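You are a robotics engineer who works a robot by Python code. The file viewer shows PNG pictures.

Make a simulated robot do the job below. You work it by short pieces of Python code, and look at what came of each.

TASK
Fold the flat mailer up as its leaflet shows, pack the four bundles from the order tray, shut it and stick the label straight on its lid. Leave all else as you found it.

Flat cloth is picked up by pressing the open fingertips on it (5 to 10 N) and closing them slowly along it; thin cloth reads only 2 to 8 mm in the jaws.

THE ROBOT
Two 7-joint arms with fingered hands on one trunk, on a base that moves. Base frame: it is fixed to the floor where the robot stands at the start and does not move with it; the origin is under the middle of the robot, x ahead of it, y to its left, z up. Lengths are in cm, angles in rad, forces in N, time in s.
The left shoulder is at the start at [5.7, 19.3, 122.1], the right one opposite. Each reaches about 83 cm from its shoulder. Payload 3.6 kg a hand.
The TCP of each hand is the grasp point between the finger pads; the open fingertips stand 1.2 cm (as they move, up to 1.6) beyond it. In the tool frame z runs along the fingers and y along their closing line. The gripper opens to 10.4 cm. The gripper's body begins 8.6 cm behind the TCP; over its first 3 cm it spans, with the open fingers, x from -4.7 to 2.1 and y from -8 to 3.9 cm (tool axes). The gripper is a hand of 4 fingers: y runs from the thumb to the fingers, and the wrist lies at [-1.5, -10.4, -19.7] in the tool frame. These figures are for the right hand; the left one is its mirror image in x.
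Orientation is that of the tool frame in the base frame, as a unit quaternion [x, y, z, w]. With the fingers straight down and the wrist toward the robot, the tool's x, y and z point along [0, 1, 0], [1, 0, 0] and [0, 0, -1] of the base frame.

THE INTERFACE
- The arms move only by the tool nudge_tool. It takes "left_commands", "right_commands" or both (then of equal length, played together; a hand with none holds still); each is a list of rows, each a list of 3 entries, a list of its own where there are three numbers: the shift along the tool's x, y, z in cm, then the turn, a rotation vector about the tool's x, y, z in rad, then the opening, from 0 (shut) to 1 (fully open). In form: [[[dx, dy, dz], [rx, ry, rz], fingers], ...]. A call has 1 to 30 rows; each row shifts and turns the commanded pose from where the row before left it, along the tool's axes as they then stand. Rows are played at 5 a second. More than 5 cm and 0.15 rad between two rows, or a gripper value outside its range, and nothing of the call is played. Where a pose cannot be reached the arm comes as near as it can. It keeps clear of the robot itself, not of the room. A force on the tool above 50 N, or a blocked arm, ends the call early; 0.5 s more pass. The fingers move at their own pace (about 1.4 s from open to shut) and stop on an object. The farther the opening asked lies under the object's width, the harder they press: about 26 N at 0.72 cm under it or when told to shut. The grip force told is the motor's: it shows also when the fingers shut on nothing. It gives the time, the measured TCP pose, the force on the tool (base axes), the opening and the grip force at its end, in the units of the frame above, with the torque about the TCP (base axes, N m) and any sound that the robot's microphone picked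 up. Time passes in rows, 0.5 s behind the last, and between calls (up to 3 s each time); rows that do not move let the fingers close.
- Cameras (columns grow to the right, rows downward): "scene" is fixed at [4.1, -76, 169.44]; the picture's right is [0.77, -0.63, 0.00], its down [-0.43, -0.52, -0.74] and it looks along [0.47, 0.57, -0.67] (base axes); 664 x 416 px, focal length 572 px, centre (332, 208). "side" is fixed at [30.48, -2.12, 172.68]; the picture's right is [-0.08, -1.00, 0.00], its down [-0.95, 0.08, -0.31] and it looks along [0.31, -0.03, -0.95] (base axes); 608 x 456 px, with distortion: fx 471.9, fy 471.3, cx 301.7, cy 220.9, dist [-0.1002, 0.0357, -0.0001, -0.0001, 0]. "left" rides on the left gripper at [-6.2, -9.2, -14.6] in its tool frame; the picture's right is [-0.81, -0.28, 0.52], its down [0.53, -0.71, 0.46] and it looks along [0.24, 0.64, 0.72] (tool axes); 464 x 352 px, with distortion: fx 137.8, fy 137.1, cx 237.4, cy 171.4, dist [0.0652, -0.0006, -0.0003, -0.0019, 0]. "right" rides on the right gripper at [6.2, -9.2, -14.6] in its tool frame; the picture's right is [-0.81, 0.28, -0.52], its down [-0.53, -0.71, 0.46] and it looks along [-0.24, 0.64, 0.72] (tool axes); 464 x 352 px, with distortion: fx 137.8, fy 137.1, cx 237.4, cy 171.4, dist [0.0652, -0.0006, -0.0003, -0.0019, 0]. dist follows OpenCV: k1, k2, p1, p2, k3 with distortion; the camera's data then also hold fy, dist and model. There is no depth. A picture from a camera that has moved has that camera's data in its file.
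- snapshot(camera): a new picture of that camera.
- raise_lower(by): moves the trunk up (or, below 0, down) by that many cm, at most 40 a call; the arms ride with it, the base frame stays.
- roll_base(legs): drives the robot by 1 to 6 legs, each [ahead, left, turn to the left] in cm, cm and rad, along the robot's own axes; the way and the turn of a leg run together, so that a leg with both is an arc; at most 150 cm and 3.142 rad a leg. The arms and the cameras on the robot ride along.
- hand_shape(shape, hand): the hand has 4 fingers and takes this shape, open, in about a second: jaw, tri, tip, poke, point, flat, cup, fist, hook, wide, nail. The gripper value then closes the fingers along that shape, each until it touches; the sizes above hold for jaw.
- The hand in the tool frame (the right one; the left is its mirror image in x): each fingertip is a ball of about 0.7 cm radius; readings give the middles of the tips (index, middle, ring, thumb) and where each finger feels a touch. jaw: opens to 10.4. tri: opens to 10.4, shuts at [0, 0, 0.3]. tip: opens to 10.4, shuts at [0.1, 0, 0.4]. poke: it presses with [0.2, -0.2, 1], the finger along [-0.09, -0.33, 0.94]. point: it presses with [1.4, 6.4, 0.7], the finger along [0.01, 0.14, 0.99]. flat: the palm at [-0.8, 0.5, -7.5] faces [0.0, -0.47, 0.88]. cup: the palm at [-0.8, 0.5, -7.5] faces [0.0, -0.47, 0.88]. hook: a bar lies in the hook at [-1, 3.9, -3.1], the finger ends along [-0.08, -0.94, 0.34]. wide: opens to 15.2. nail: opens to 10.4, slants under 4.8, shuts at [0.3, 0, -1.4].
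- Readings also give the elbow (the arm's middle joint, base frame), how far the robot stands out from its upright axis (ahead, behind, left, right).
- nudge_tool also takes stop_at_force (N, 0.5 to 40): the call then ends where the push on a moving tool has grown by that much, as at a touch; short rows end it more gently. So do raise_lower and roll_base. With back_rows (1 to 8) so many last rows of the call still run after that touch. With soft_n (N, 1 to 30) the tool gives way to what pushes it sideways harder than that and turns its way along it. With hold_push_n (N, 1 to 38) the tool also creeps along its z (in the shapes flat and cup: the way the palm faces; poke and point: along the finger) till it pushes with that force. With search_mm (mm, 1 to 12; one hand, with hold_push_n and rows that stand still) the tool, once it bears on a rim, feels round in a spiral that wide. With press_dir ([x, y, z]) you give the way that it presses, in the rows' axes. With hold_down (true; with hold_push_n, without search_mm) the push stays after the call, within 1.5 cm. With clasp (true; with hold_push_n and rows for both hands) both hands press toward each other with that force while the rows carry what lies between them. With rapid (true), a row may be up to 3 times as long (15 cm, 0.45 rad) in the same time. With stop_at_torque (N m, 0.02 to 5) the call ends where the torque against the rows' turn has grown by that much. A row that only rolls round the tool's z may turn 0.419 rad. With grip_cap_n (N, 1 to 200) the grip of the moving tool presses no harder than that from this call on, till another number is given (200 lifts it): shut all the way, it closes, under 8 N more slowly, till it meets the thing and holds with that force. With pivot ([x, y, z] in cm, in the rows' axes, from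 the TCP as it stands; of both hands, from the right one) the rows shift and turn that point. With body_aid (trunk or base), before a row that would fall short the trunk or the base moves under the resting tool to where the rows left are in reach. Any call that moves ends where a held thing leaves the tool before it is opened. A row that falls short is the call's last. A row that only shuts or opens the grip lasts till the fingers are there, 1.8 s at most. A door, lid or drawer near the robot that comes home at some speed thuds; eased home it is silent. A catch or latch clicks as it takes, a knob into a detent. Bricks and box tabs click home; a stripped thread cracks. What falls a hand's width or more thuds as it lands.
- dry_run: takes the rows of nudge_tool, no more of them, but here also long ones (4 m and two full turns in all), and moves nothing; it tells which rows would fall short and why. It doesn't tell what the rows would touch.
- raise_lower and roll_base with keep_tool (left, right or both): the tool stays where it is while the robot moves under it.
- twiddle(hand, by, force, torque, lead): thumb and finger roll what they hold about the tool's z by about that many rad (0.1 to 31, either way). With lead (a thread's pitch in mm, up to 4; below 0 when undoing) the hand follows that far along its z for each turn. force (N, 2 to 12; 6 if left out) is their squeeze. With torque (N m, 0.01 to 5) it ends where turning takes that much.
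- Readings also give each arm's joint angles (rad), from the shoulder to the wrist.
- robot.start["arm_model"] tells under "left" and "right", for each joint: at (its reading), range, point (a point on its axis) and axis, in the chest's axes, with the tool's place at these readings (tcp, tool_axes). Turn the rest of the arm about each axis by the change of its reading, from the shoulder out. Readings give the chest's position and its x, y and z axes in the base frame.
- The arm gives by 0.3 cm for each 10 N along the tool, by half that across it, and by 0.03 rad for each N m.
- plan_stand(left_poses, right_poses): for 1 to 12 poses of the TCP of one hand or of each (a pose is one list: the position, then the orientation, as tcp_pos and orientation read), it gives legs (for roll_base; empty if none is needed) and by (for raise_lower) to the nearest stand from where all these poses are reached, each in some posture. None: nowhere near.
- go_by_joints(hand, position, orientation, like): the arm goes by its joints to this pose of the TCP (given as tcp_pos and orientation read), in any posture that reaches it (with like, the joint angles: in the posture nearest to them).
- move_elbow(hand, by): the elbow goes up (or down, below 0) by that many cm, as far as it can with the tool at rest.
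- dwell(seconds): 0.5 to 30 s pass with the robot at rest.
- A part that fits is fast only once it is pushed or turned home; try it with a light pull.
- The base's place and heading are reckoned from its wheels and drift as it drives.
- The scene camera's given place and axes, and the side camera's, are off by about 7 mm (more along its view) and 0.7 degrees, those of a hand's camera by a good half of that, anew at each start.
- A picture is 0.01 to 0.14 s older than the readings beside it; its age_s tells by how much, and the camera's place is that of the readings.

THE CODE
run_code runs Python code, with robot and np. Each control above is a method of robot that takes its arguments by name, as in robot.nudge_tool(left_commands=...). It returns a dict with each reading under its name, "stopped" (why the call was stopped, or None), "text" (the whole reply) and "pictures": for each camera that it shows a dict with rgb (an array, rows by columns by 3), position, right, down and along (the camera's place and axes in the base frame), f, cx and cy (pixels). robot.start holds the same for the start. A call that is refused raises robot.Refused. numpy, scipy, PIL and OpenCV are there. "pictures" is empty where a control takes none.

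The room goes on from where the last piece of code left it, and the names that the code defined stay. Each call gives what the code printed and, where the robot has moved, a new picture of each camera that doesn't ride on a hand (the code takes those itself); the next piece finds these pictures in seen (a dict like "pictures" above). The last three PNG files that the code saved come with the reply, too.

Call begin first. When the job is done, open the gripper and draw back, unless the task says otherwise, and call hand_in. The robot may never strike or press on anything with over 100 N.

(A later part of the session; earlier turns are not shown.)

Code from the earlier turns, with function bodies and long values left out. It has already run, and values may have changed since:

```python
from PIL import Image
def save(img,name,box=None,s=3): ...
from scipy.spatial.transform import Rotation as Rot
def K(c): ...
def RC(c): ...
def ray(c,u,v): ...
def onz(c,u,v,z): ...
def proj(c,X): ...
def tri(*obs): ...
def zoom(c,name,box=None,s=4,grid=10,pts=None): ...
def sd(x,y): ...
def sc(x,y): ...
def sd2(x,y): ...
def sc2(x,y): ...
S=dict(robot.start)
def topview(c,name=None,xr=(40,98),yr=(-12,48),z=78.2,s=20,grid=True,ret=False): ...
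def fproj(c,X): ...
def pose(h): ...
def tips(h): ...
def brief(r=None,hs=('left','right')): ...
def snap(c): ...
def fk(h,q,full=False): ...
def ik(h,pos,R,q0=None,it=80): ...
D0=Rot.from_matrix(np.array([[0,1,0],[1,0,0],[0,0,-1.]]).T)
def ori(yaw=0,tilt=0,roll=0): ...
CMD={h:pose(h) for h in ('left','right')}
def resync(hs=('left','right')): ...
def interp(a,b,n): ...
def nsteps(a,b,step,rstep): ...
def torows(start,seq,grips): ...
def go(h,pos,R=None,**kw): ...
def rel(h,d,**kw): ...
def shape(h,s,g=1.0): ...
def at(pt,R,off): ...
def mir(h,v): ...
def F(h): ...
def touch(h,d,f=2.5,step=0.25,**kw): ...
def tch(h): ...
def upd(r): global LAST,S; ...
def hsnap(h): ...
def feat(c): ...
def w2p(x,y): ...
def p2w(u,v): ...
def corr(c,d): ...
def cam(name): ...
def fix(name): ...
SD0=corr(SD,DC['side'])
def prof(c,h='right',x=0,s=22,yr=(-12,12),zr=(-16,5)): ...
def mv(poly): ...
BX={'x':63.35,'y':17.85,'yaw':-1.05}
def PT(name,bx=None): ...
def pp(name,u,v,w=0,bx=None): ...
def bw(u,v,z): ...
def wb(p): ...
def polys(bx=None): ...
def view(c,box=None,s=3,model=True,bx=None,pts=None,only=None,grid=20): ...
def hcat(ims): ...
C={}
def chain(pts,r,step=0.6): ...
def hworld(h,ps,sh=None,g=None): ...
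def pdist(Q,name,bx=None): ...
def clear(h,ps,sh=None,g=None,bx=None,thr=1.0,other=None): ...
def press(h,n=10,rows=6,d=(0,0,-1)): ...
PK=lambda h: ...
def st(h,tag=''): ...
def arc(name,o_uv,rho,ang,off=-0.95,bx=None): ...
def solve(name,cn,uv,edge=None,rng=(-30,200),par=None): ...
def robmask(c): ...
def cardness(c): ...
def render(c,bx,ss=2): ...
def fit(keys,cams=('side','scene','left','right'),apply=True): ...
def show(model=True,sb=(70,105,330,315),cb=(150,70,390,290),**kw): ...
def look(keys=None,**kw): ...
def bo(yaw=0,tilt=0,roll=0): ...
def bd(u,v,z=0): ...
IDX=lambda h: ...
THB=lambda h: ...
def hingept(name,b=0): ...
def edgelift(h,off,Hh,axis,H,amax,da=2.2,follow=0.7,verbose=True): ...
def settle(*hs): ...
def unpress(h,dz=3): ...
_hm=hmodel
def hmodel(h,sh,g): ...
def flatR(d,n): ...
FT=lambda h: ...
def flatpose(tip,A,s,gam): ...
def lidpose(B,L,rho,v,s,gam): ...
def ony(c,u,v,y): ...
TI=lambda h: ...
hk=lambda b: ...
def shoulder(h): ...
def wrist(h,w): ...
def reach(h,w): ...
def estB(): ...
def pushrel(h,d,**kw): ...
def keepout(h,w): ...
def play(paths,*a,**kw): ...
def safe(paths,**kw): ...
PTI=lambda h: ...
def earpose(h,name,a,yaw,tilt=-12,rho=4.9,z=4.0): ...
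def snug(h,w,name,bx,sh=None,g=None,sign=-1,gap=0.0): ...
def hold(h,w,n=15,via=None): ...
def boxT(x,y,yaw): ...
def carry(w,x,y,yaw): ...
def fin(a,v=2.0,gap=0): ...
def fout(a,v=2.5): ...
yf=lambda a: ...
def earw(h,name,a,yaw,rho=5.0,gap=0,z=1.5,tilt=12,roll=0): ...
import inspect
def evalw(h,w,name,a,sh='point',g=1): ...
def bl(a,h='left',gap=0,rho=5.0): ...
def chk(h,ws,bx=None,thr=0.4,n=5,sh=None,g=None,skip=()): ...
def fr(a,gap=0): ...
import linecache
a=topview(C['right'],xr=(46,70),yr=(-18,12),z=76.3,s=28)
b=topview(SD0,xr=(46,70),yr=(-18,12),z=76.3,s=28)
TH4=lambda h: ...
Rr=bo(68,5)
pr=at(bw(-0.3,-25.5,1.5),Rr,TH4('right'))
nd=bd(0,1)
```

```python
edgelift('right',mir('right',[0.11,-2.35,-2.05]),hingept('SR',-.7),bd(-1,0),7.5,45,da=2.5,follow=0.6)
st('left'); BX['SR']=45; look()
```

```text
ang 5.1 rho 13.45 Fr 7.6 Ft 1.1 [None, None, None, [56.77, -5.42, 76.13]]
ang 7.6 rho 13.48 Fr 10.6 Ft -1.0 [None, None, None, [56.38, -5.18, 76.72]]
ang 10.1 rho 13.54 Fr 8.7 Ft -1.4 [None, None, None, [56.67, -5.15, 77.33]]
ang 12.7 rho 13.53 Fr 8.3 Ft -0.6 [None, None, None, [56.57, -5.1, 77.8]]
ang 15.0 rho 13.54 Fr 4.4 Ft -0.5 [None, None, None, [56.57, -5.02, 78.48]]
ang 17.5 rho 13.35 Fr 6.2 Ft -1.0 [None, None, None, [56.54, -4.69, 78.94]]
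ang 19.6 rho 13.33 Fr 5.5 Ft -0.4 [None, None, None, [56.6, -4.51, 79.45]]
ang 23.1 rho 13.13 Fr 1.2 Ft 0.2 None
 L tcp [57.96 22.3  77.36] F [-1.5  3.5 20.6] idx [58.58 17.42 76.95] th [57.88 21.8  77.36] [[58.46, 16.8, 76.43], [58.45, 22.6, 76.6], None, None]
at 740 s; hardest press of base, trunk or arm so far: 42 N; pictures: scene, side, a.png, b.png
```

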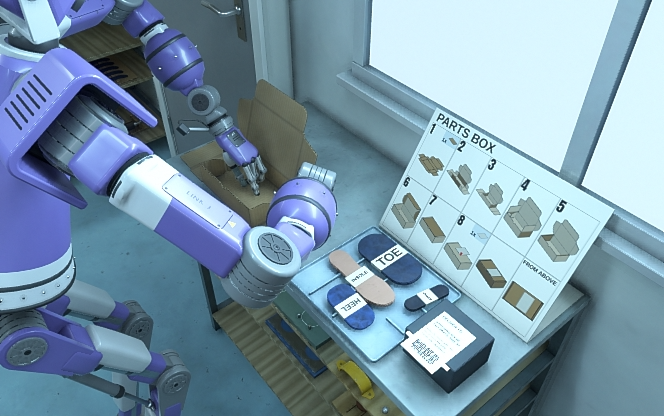

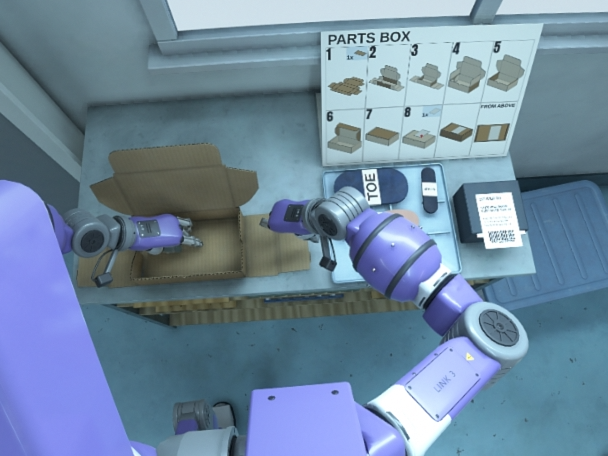

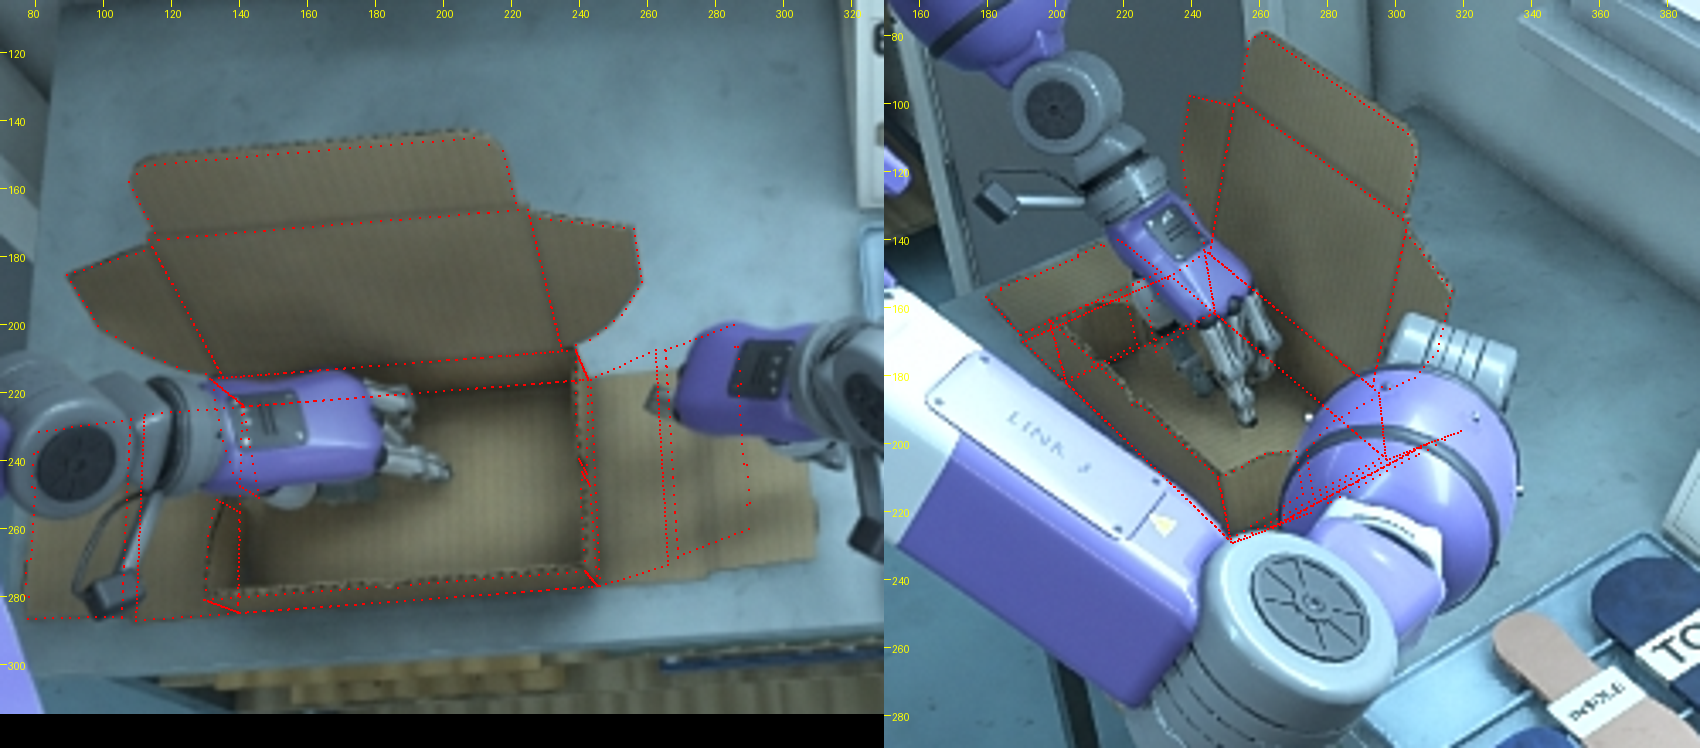

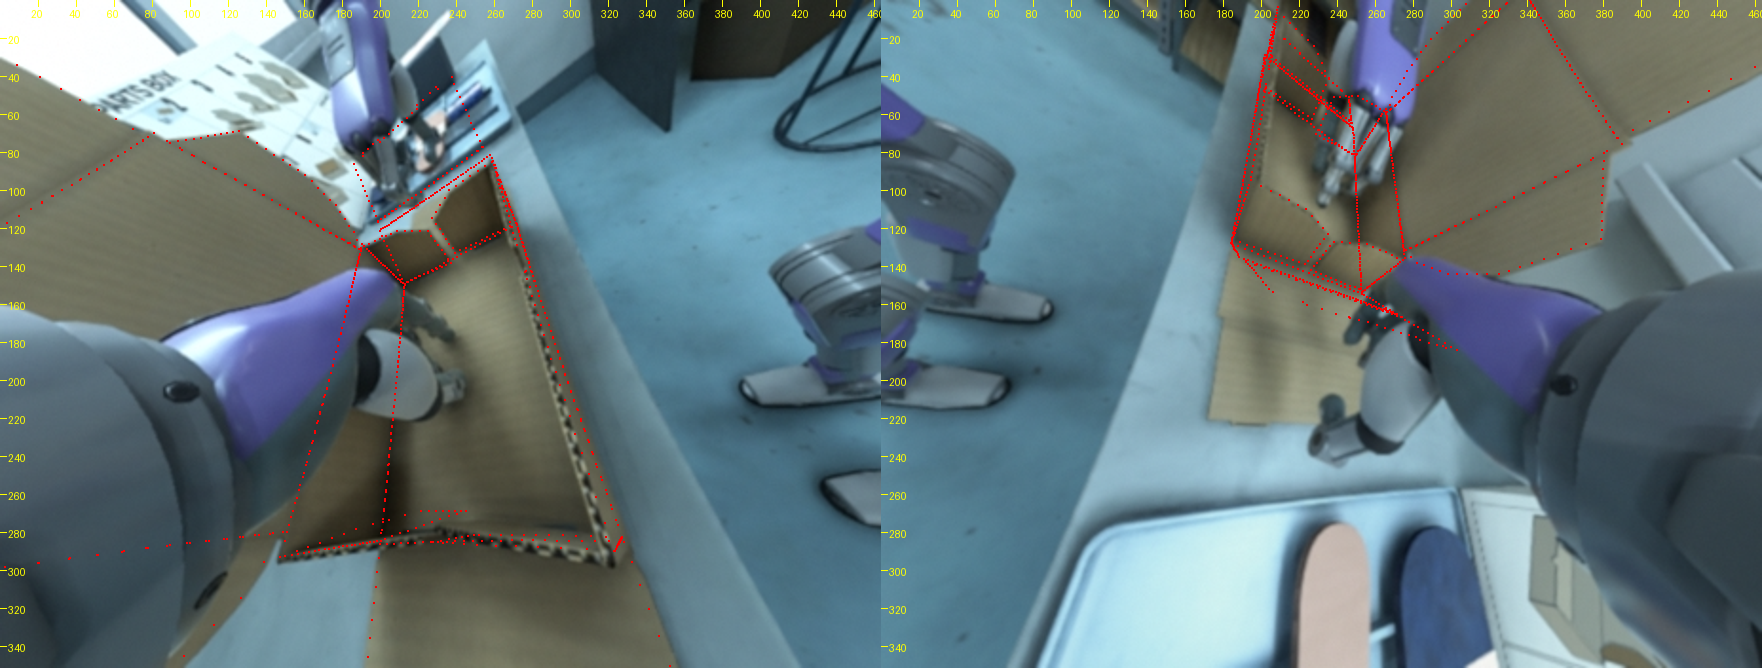

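```python
BX['SR']=4
fit(['SR','IR'],cams=('side','right'),apply=False)
fit(['SR'],cams=('side','right'))
Image.fromarray(hcat([view(C['right'],(150,120,300,260),6,True),view(C['side'],(230,190,330,300),7.6,True)])).save('a.png')
```

```text
fit {'SR': 7.76, 'IR': -8.16} +- [1.25 3.85]
fit {'SR': 5.09} +- [1.15]
at 740 s; hardest press of base, trunk or arm so far: 42 N; pictures: a.png
```

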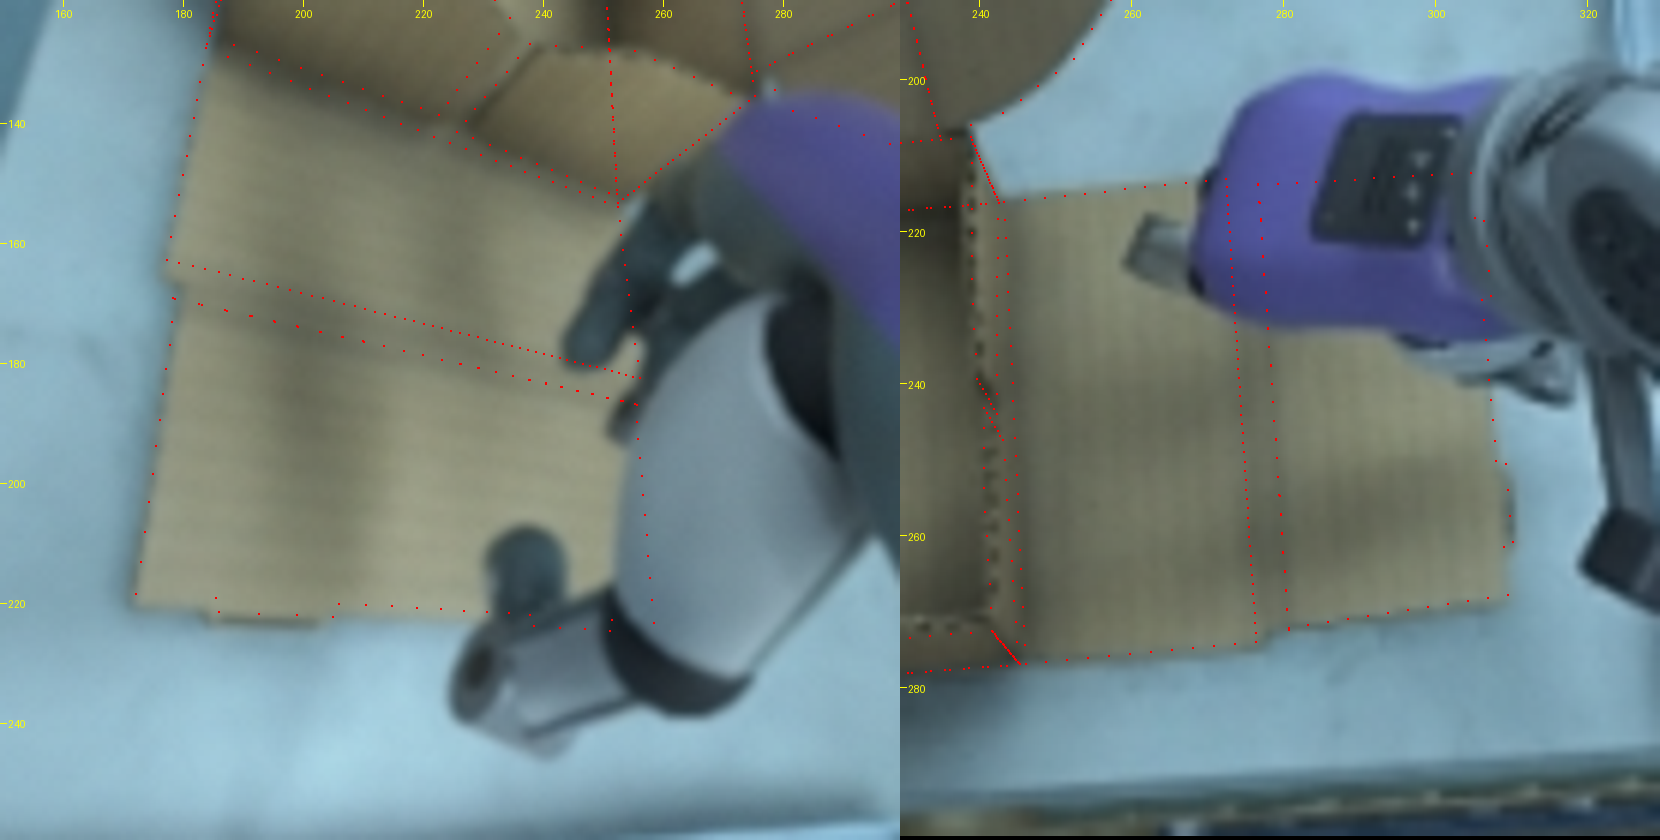

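```python
Rr=bo(68,9); pr=at(bw(-0.3,-25.3,0.9),Rr,TH4('right'))
up=at(bw(-0.3,-25.3,4),Rr,TH4('right'))
safe({'right':[up,pr]},step=1.0); settle('right'); st('right'); print(wb(tips('right')[3]),wb(tips('right')[0]))
for i in range(9):
    r=rel('right',nd*0.2,step=.2,hold=1,quiet=True); st('right',i)
    if F('right')@nd<-6: break
for n in ('side','right'): C[n]=cam(n)
fit(['SR'],cams=('side','right'))
Image.fromarray(hcat([view(C['right'],(150,120,300,260),6,True),view(C['side'],(230,190,330,300),7.6,True)])).save('a.png')
```

```text
R tcp [58.5  -3.58 75.71] F [-0.1  0.5  1.1] idx [59.39 -1.13 77.51] th [57.23 -6.38 76.71] [None, None, None, [57.53, -6.62, 75.95]]
[ -0.14 -25.38   0.71] [  2.   -20.12   1.51]
0 R tcp [58.57 -3.46 75.86] F [-0.4 -1.4  0.3] idx [59.46 -1.01 77.66] th [57.3  -6.26 76.86] [None, None, None, [57.62, -6.5, 76.07]]
1 R tcp [58.46 -3.13 75.7 ] F [-0.1  0.2  0.6] idx [59.35 -0.68 77.5 ] th [57.2  -5.93 76.7 ] [None, None, None, [57.32, -5.9, 76.0]]
2 R tcp [58.46 -3.11 75.71] F [-0.6 -5.1  2.6] idx [59.35 -0.65 77.5 ] th [57.07 -6.   76.77] [None, None, None, [56.96, -5.58, 76.08]]
3 R tcp [58.43 -3.09 75.7 ] F [-2.3 -9.5  2.7] idx [59.31 -0.64 77.5 ] th [57.11 -5.91 76.75] [None, None, None, [56.87, -5.53, 76.13]]
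fit {'SR': 1.85} +- [0.6]
at 749 s; hardest press of base, trunk or arm so far: 42 N; pictures: scene, side, a.png
```

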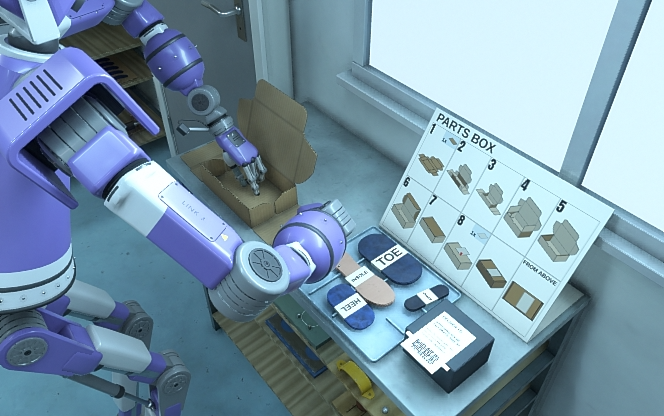

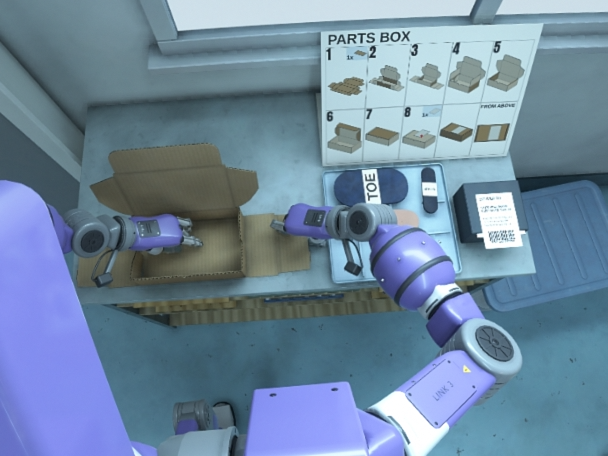

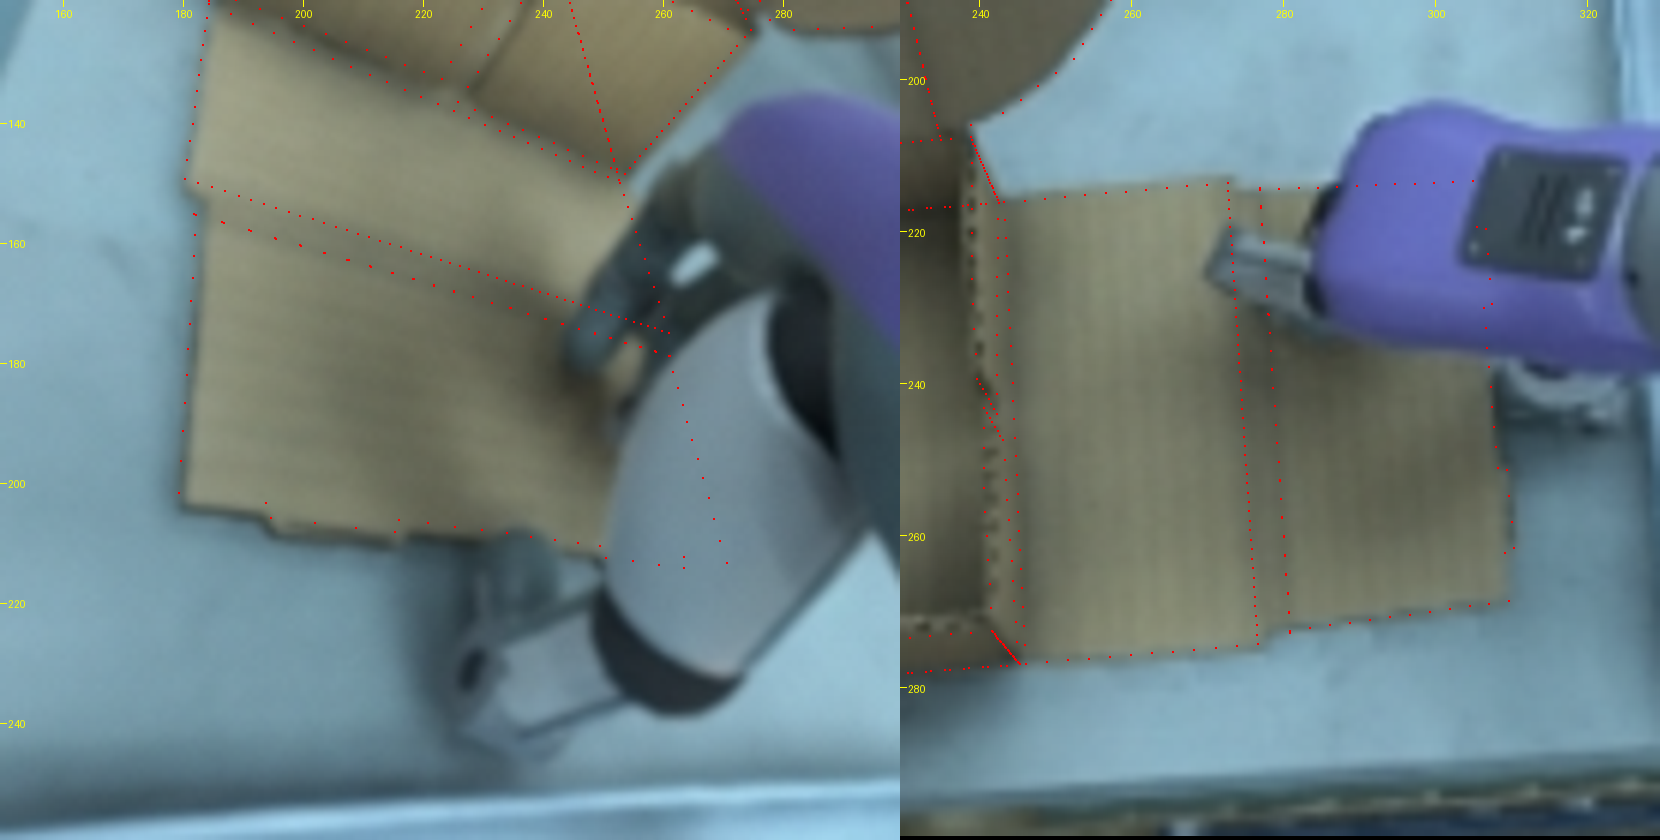

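```python
off=np.array(LAST['right_touch'][3]) if LAST.get('right_touch') and LAST['right_touch'][3] is not None else np.array([0.2,-2.5,-1.0]); print(off)
BX['SR']=0
Hh=bw(-.6,-17.6,0.15)
edgelift('right',off,Hh,bd(-1,0),12,48,da=3,follow=0.35)
st('left'); 
for n in ('side','right'): C[n]=cam(n)
BX['MR']=25;BX['IR']=25
Image.fromarray(hcat([view(C['right'],(150,100,300,260),5.2,True),view(C['side'],(230,190,330,300),7.6,True)])).save('a.png')
```

```text
[ 0.51 -2.75 -0.87]
ang -0.1 rho 6.93 Fr 9.5 Ft 2.7 [None, None, None, [56.87, -5.53, 76.13]]
ang 2.0 rho 7.03 Fr 10.5 Ft -0.7 [None, None, None, [56.71, -5.26, 76.31]]
ang 5.7 rho 6.95 Fr 13.1 Ft -0.9 [None, None, None, [56.86, -5.09, 76.93]]
ang 8.7 rho 7.09 Fr 12.7 Ft -0.1 [None, None, None, [56.9, -5.17, 77.34]]
ang 12.1 rho 7.03 Fr 12.2 Ft 0.6 [None, None, None, [56.78, -4.99, 77.64]]
ang 12.8 rho 7.08 Fr 12.1 Ft -0.2 [None, None, None, [56.84, -4.98, 77.78]]
ang 16.6 rho 7.00 Fr 11.5 Ft -0.4 [None, None, None, [56.87, -4.86, 78.07]]
ang 19.1 rho 6.93 Fr 11.6 Ft -0.8 [None, None, None, [56.91, -4.65, 78.38]]
ang 22.6 rho 7.13 Fr 13.7 Ft -1.8 [None, None, None, [56.9, -4.75, 78.94]]
ang 25.5 rho 6.89 Fr 11.7 Ft -1.3 [None, None, None, [56.84, -4.42, 79.03]]
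ang 28.6 rho 7.00 Fr 10.6 Ft -0.9 [None, None, None, [56.87, -4.29, 79.37]]
ang 32.0 rho 6.94 Fr 11.1 Ft -1.5 [None, None, None, [56.88, -4.11, 79.69]]
ang 34.3 rho 6.91 Fr 13.7 Ft -1.0 [None, None, None, [56.94, -3.96, 80.01]]
ang 37.8 rho 7.01 Fr 12.2 Ft -0.4 [None, None, None, [57.02, -3.75, 80.31]]
ang 41.6 rho 6.75 Fr 12.7 Ft -0.4 [None, None, None, [57.0, -3.3, 80.41]]
ang 44.3 rho 6.74 Fr 9.7 Ft -0.8 [None, None, None, [56.8, -3.16, 80.72]]
ang 48.5 rho 6.86 Fr 10.5 Ft -0.4 [None, None, None, [56.84, -2.76, 81.13]]
 L tcp [57.97 22.35 77.36] F [-0.8  4.9 21.2] idx [58.6  17.47 76.96] th [57.89 21.85 77.36] [[58.46, 16.96, 76.37], [58.59, 22.71, 76.75], None, None]
at 770 s; hardest press of base, trunk or arm so far: 42 N; pictures: scene, side, a.png
```

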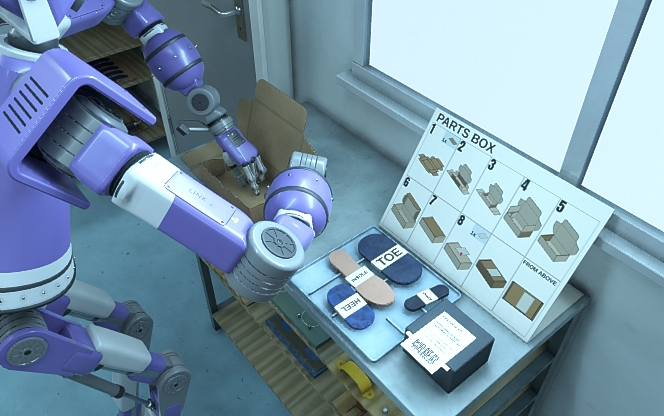

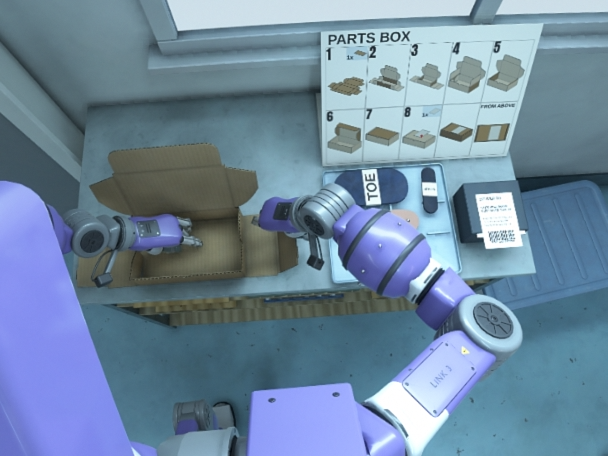

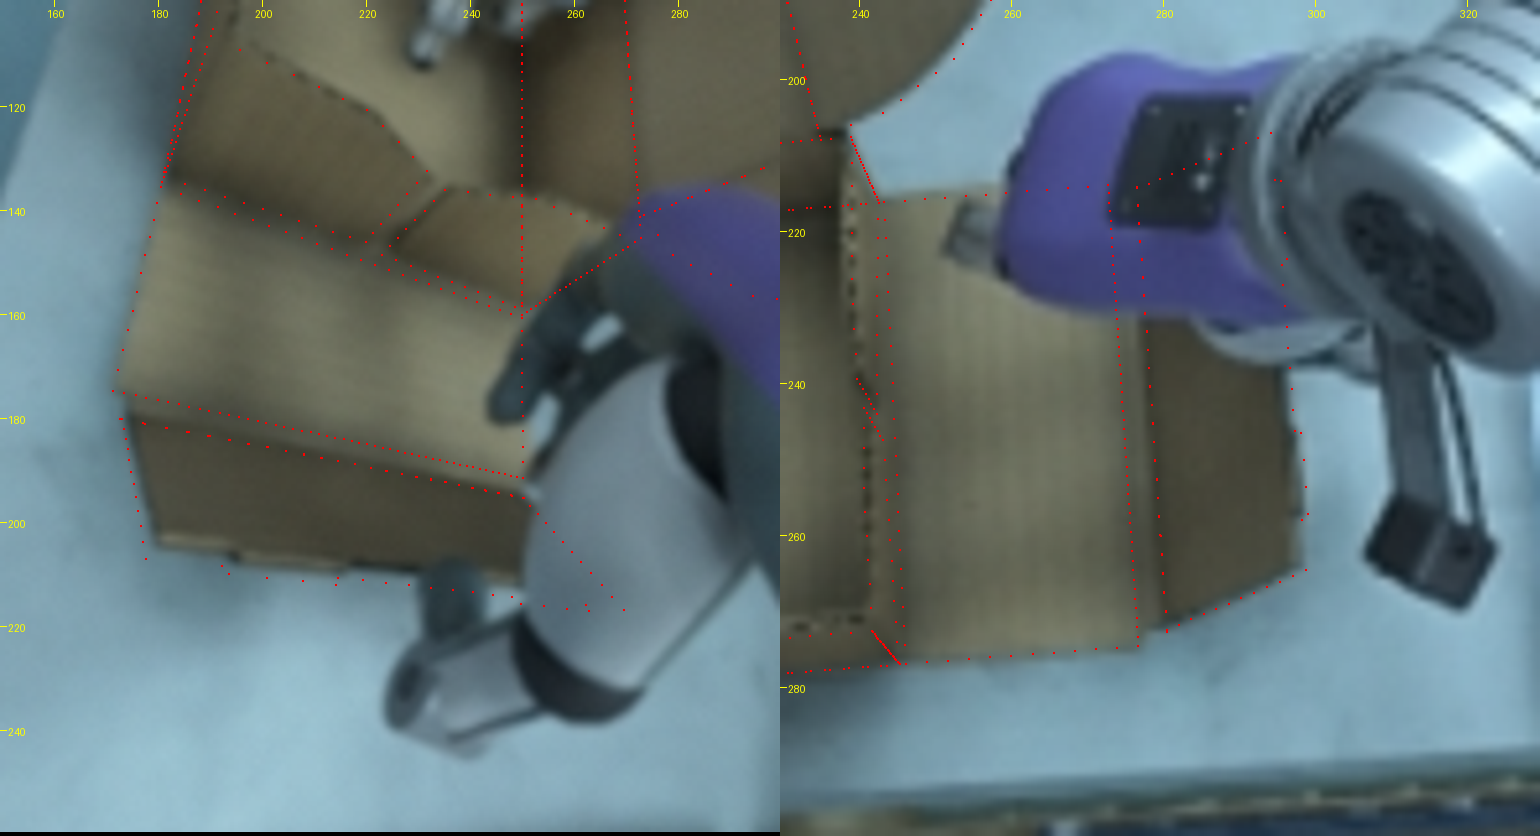

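```python
p,R=CMD['right']; Q=Rot.from_rotvec(bd(-1,0)*np.radians(20)); c=p+R.apply(off); w=at(Hh+Q.apply(c-Hh),R,off)
cl=clear('right',w,'nail',.4,dict(BX,MR=35,IR=35),thr=1.5,other=True); print(cl)
edgelift('right',off,Hh,bd(-1,0),9,66,da=3,follow=0.0)
upd(robot.dwell(seconds=1.5))
# let it come back: go back round the hinge while easing outward
p,R=pose('right'); CMD['right']=(p,R); c=p+R.apply(off); rad=c-Hh; rad/=np.linalg.norm(rad)
play({'right':[at(c+rad*1.2,R,off),at(c+rad*1.2+[0,-1,3],R,off)]},step=.4,quiet=True); st('right')
for n in ('side','right'): C[n]=cam(n)
BX['MR']=15;BX['IR']=15
fit(['SR','MR'],cams=('side','right'))
Image.fromarray(hcat([view(C['right'],(150,100,300,260),5.2,True),view(C['side'],(230,190,330,300),7.6,True)])).save('a.png')
```

```text
{'BR-index': 0.9, 'IR-thumb': -0.3, 'HH index/index': 9.6}
ang 48.5 rho 6.86 Fr 10.5 Ft -0.4 [None, None, None, [56.84, -2.76, 81.13]]
ang 51.2 rho 6.79 Fr 7.8 Ft -0.6 [None, None, None, [56.91, -2.48, 81.34]]
ang 53.7 rho 6.81 Fr 11.0 Ft -0.5 [None, None, None, [56.96, -2.21, 81.51]]
ang 58.0 rho 6.81 Fr 9.9 Ft -1.0 [None, None, None, [57.0, -1.67, 81.8]]
ang 62.5 rho 6.40 Fr 0.8 Ft -1.1 None
 R tcp [58.62 -1.19 84.66] F [-0.3 -0.3  0.4] idx [59.52  1.67 85.69] th [57.36 -3.55 86.48] None
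fit {'SR': 11.99, 'MR': 1.76} +- [0.83 1.28]
at 779 s; hardest press of base, trunk or arm so far: 42 N; pictures: scene, side, a.png
```

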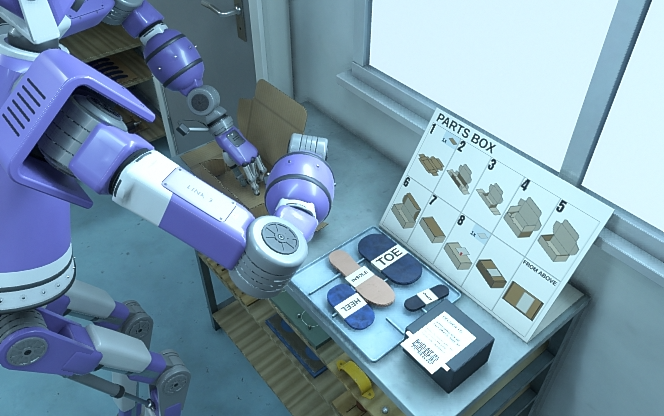

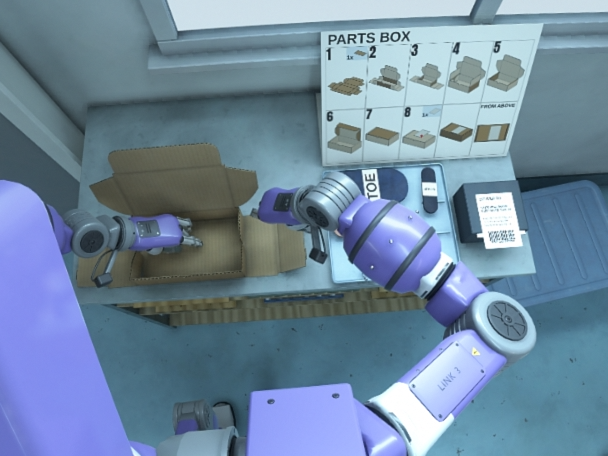

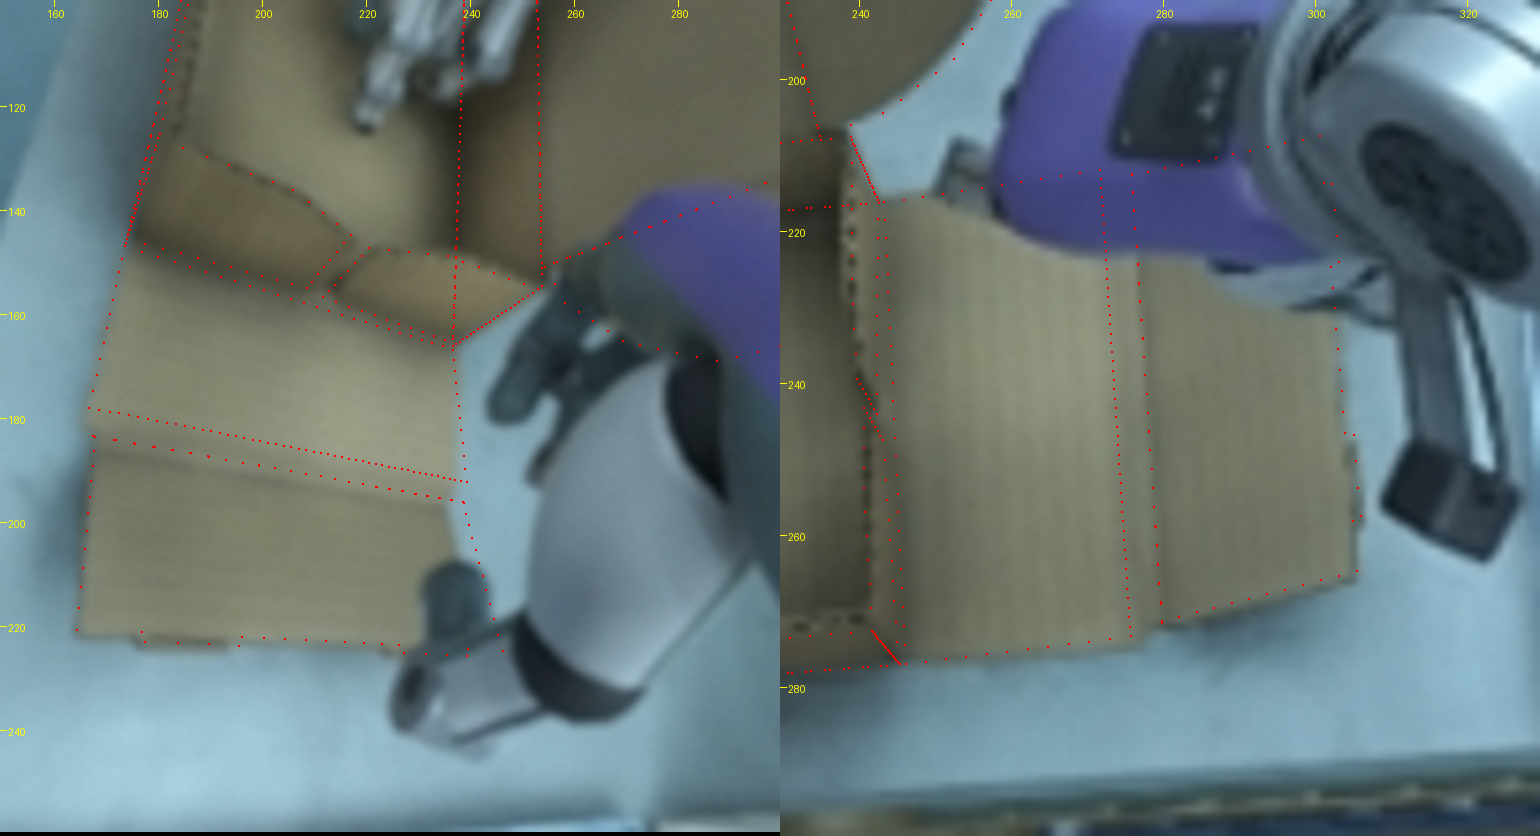

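```python
BX.update(SR=2,MR=6,IR=25)
def thp(SR,tilt,h='right',rho=5.1,yaw=75,gap=0,M=None,I=None,u=-.5):
    s=1 if h=='right' else -1; k='R' if s>0 else 'L'
    b=dict(BX); b['S'+k]=SR
    if M is not None: b['M'+k]=M
    if I is not None: b['I'+k]=I
    c=pp('I'+k,u,-s*(18.4+rho),-0.85-gap,b)
    R=Rot.from_rotvec(bd(1,0)*np.radians(tilt*s))*bo(yaw*s,0)
    return at(c,R,TH4(h)),b
def cs(d): return {str(k):v for k,v in d.items()}
w,b=thp(2,0,gap=.5); print(wb(w[0]+w[1].apply(TH4('right'))),cs(clear('right',w,'nail',.4,b,other=True)))
w2,b=thp(2,0,gap=.5,rho=7.0); print(wb(w2[0]+w2[1].apply(TH4('right'))),cs(clear('right',w2,'nail',.4,b,other=True)))
for SR,t in ((2,0),(15,0),(30,0),(45,0),(60,0),(70,0),(80,0)):
    w,b=thp(SR,t,M=6+SR*.15,I=25); print(SR,wb(w[0]+w[1].apply(TH4('right'))),cs(clear('right',w,'nail',.4,b,other=True)),reach('right',w))
print((thp(2,10)[0][1]*D0.inv()).as_euler('ZXY',degrees=True))
```

```text
[ -0.5  -23.4    2.14] {'SR-index': 0.8, 'MR-index': 0.7, 'IR-mid': 0.5, 'IR-thumb': 0.4, 'IR-index': 0.7, 'HH index/index': 13.0}
[ -0.5  -24.99   3.18] {'IR-mid': 0.5, 'IR-thumb': 0.8, 'IR-index': 0.7, 'HH index/index': 14.5}
2 [ -0.5  -23.12   2.59] {'IR-thumb': 0.0, 'HH index/index': 12.7} 45.4
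15 [ -0.5  -22.14   5.39] {'IR-thumb': -0.0, 'HH index/index': 11.5} 43.7
30 [ -0.5  -20.22   8.2 ] {'IR-thumb': -0.0, 'HH index/index': 9.7} 42.0
45 [ -0.5  -17.61  10.35] {'IR-mid': 0.8, 'IR-thumb': -0.1, 'HH index/palm': 7.6} 40.7
60 [ -0.5  -14.51  11.69] {'IR-mid': 0.7, 'IR-thumb': -0.1, 'HH index/palm': 5.5} 39.9
70 [ -0.5  -12.3   12.07] {'IR-mid': 0.7, 'IR-thumb': -0.1, 'HH index/palm': 3.8} 39.8
80 [ -0.5  -10.06  12.03] {'IR-mid': 0.9, 'IR-thumb': -0.1, 'HH index/palm': 1.9} 40.0
[74.92  2.58 -9.67]
at 779 s; hardest press of base, trunk or arm so far: 42 N; pictures: none, as the robot has not moved
```

```python
w,b=thp(2,3,gap=.6); w2,b=thp(2,3,gap=.6,rho=7.2)
ws=[(w2[0]+[0,-.3,4],w2[1]),w2,w]; print(chk('right',ws,sh='nail',g=.4,thr=.5))
safe({'right':ws},step=1); settle('right'); st('right')
for SR in (2,10,20,30,40,50,60,68):
    w,b=thp(SR,3,M=6+SR*.15,I=25); play({'right':[w]},step=.6,quiet=True); st('right',SR)
    if np.linalg.norm(F('right'))>6: break
BX.update(b); look()
```

```text
{'IR-mid': (0.5, 1)}
 R tcp [57.54 -1.78 76.58] F [ 0.1  0.  -0.4] idx [58.17  0.93 78.1 ] th [56.69 -4.57 77.96] None
2 R tcp [57.54 -1.37 77.16] F [ 0.4 -0.3 -0.4] idx [58.17  1.34 78.67] th [56.69 -4.16 78.54] None
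10 R tcp [57.74 -0.92 78.96] F [ 0.  -0.7 -0.6] idx [58.37  1.79 80.47] th [56.88 -3.71 80.34] [None, None, None, [56.98, -3.21, 80.85]]
20 R tcp [57.65  0.15 80.96] F [-0.1 -1.1  0.2] idx [58.28  2.86 82.48] th [56.68 -2.67 82.24] [None, None, None, [56.7, -2.12, 82.64]]
30 R tcp [57.5   1.48 82.64] F [ 0.3 -1.7 -1.6] idx [58.13  4.19 84.15] th [56.53 -1.34 83.92] [None, None, None, [56.68, -0.59, 84.23]]
40 R tcp [57.62  3.11 84.29] F [-0.3 -0.7  0.4] idx [58.25  5.82 85.8 ] th [56.8   0.25 85.61] [None, None, None, [56.85, 0.9, 85.34]]
50 R tcp [57.68  4.94 85.4 ] F [ 0.7 -0.9 -0.5] idx [58.31  7.65 86.91] th [56.76  2.11 86.7 ] [None, None, None, [56.36, 2.81, 86.08]]
60 R tcp [57.64  7.08 86.28] F [-0.8 -0.6 -0.2] idx [58.27  9.79 87.79] th [56.72  4.25 87.58] None
68 R tcp [57.48  8.87 86.57] F [ 0.7 -0.6 -0.5] idx [58.11 11.58 88.08] th [56.54  5.97 87.91] None
at 791 s; hardest press of base, trunk or arm so far: 42 N; pictures: scene, side, a.png, b.png
```

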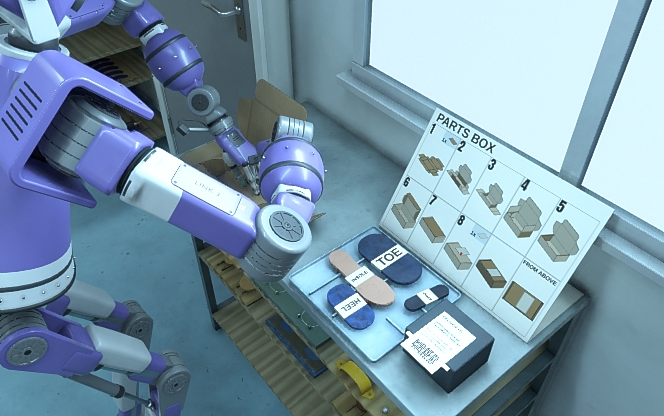

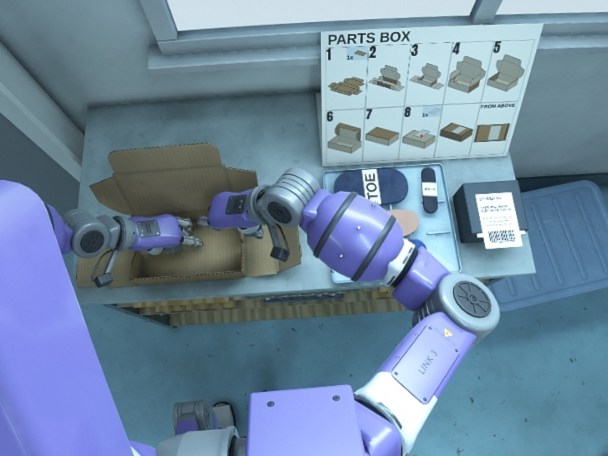

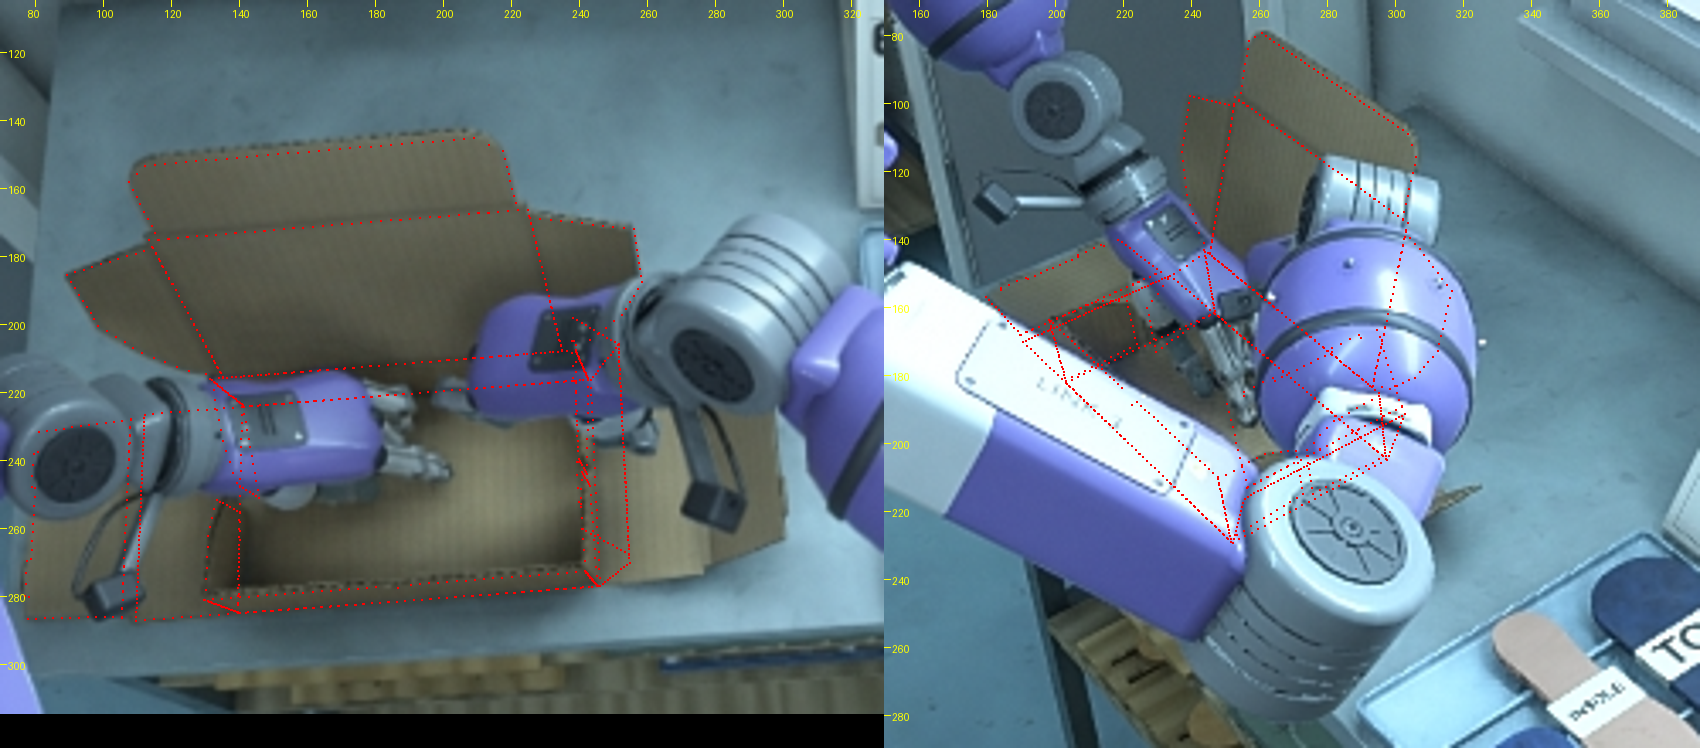

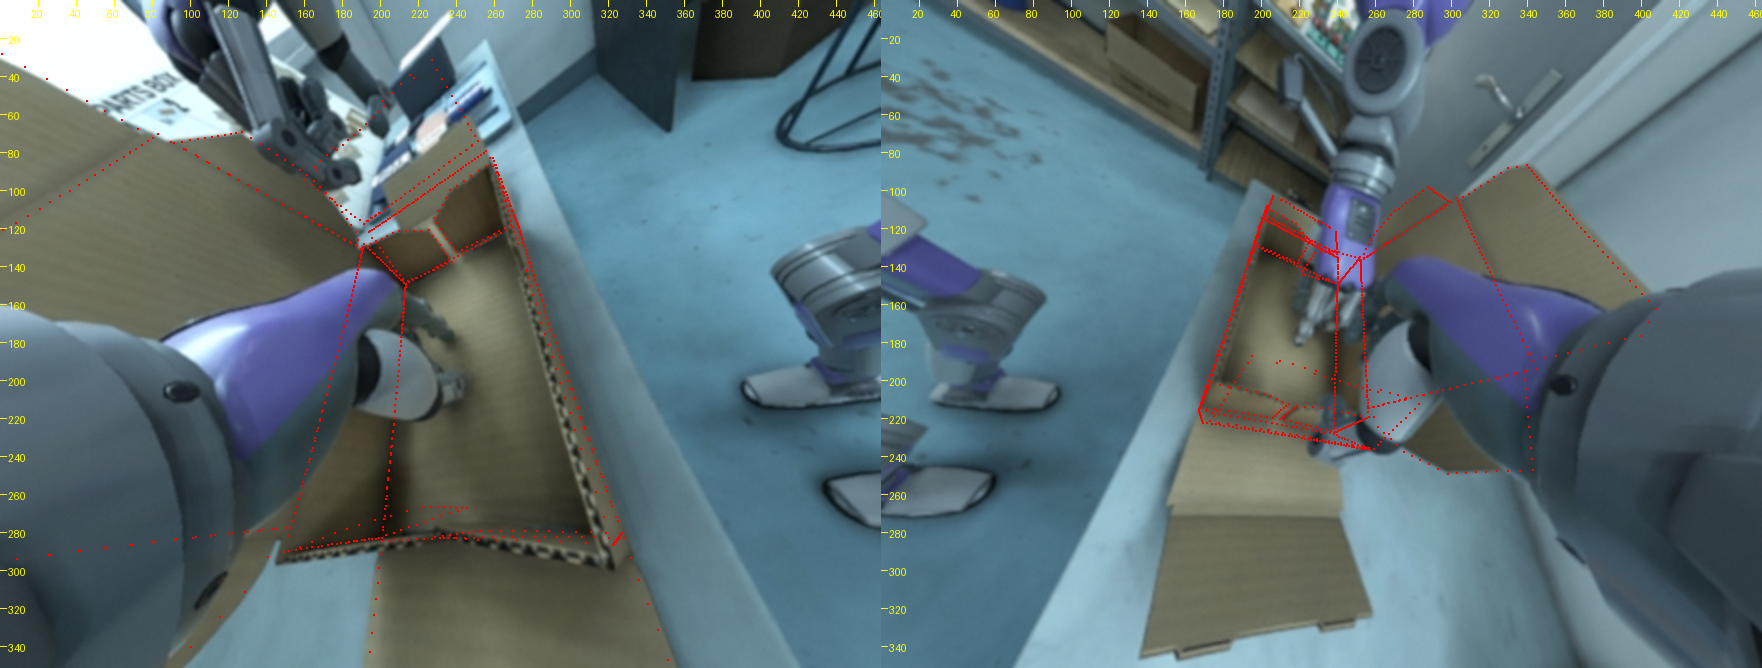

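```python
BX.update(SR=15,MR=8,IR=28)
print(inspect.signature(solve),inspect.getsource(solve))
Image.fromarray(hcat([view(C['right'],(120,200,280,352),5.2,True),view(C['side'],(230,190,330,300),7.2,True)])).save('a.png')
```

```text
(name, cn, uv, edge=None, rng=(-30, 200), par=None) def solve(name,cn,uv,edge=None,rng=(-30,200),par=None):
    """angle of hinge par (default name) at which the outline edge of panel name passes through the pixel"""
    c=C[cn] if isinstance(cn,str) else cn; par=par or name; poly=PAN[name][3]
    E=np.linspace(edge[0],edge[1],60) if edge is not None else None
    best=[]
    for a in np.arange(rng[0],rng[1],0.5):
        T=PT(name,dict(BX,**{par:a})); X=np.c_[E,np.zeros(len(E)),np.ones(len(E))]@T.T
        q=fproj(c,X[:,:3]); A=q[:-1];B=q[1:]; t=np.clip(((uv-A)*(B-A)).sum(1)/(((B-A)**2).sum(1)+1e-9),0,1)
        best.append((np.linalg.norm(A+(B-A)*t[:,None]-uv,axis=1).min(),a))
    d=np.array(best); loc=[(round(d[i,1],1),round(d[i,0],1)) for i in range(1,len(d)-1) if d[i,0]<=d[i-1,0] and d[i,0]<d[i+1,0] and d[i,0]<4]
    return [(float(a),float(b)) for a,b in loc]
at 791 s; hardest press of base, trunk or arm so far: 42 N; pictures: a.png
```

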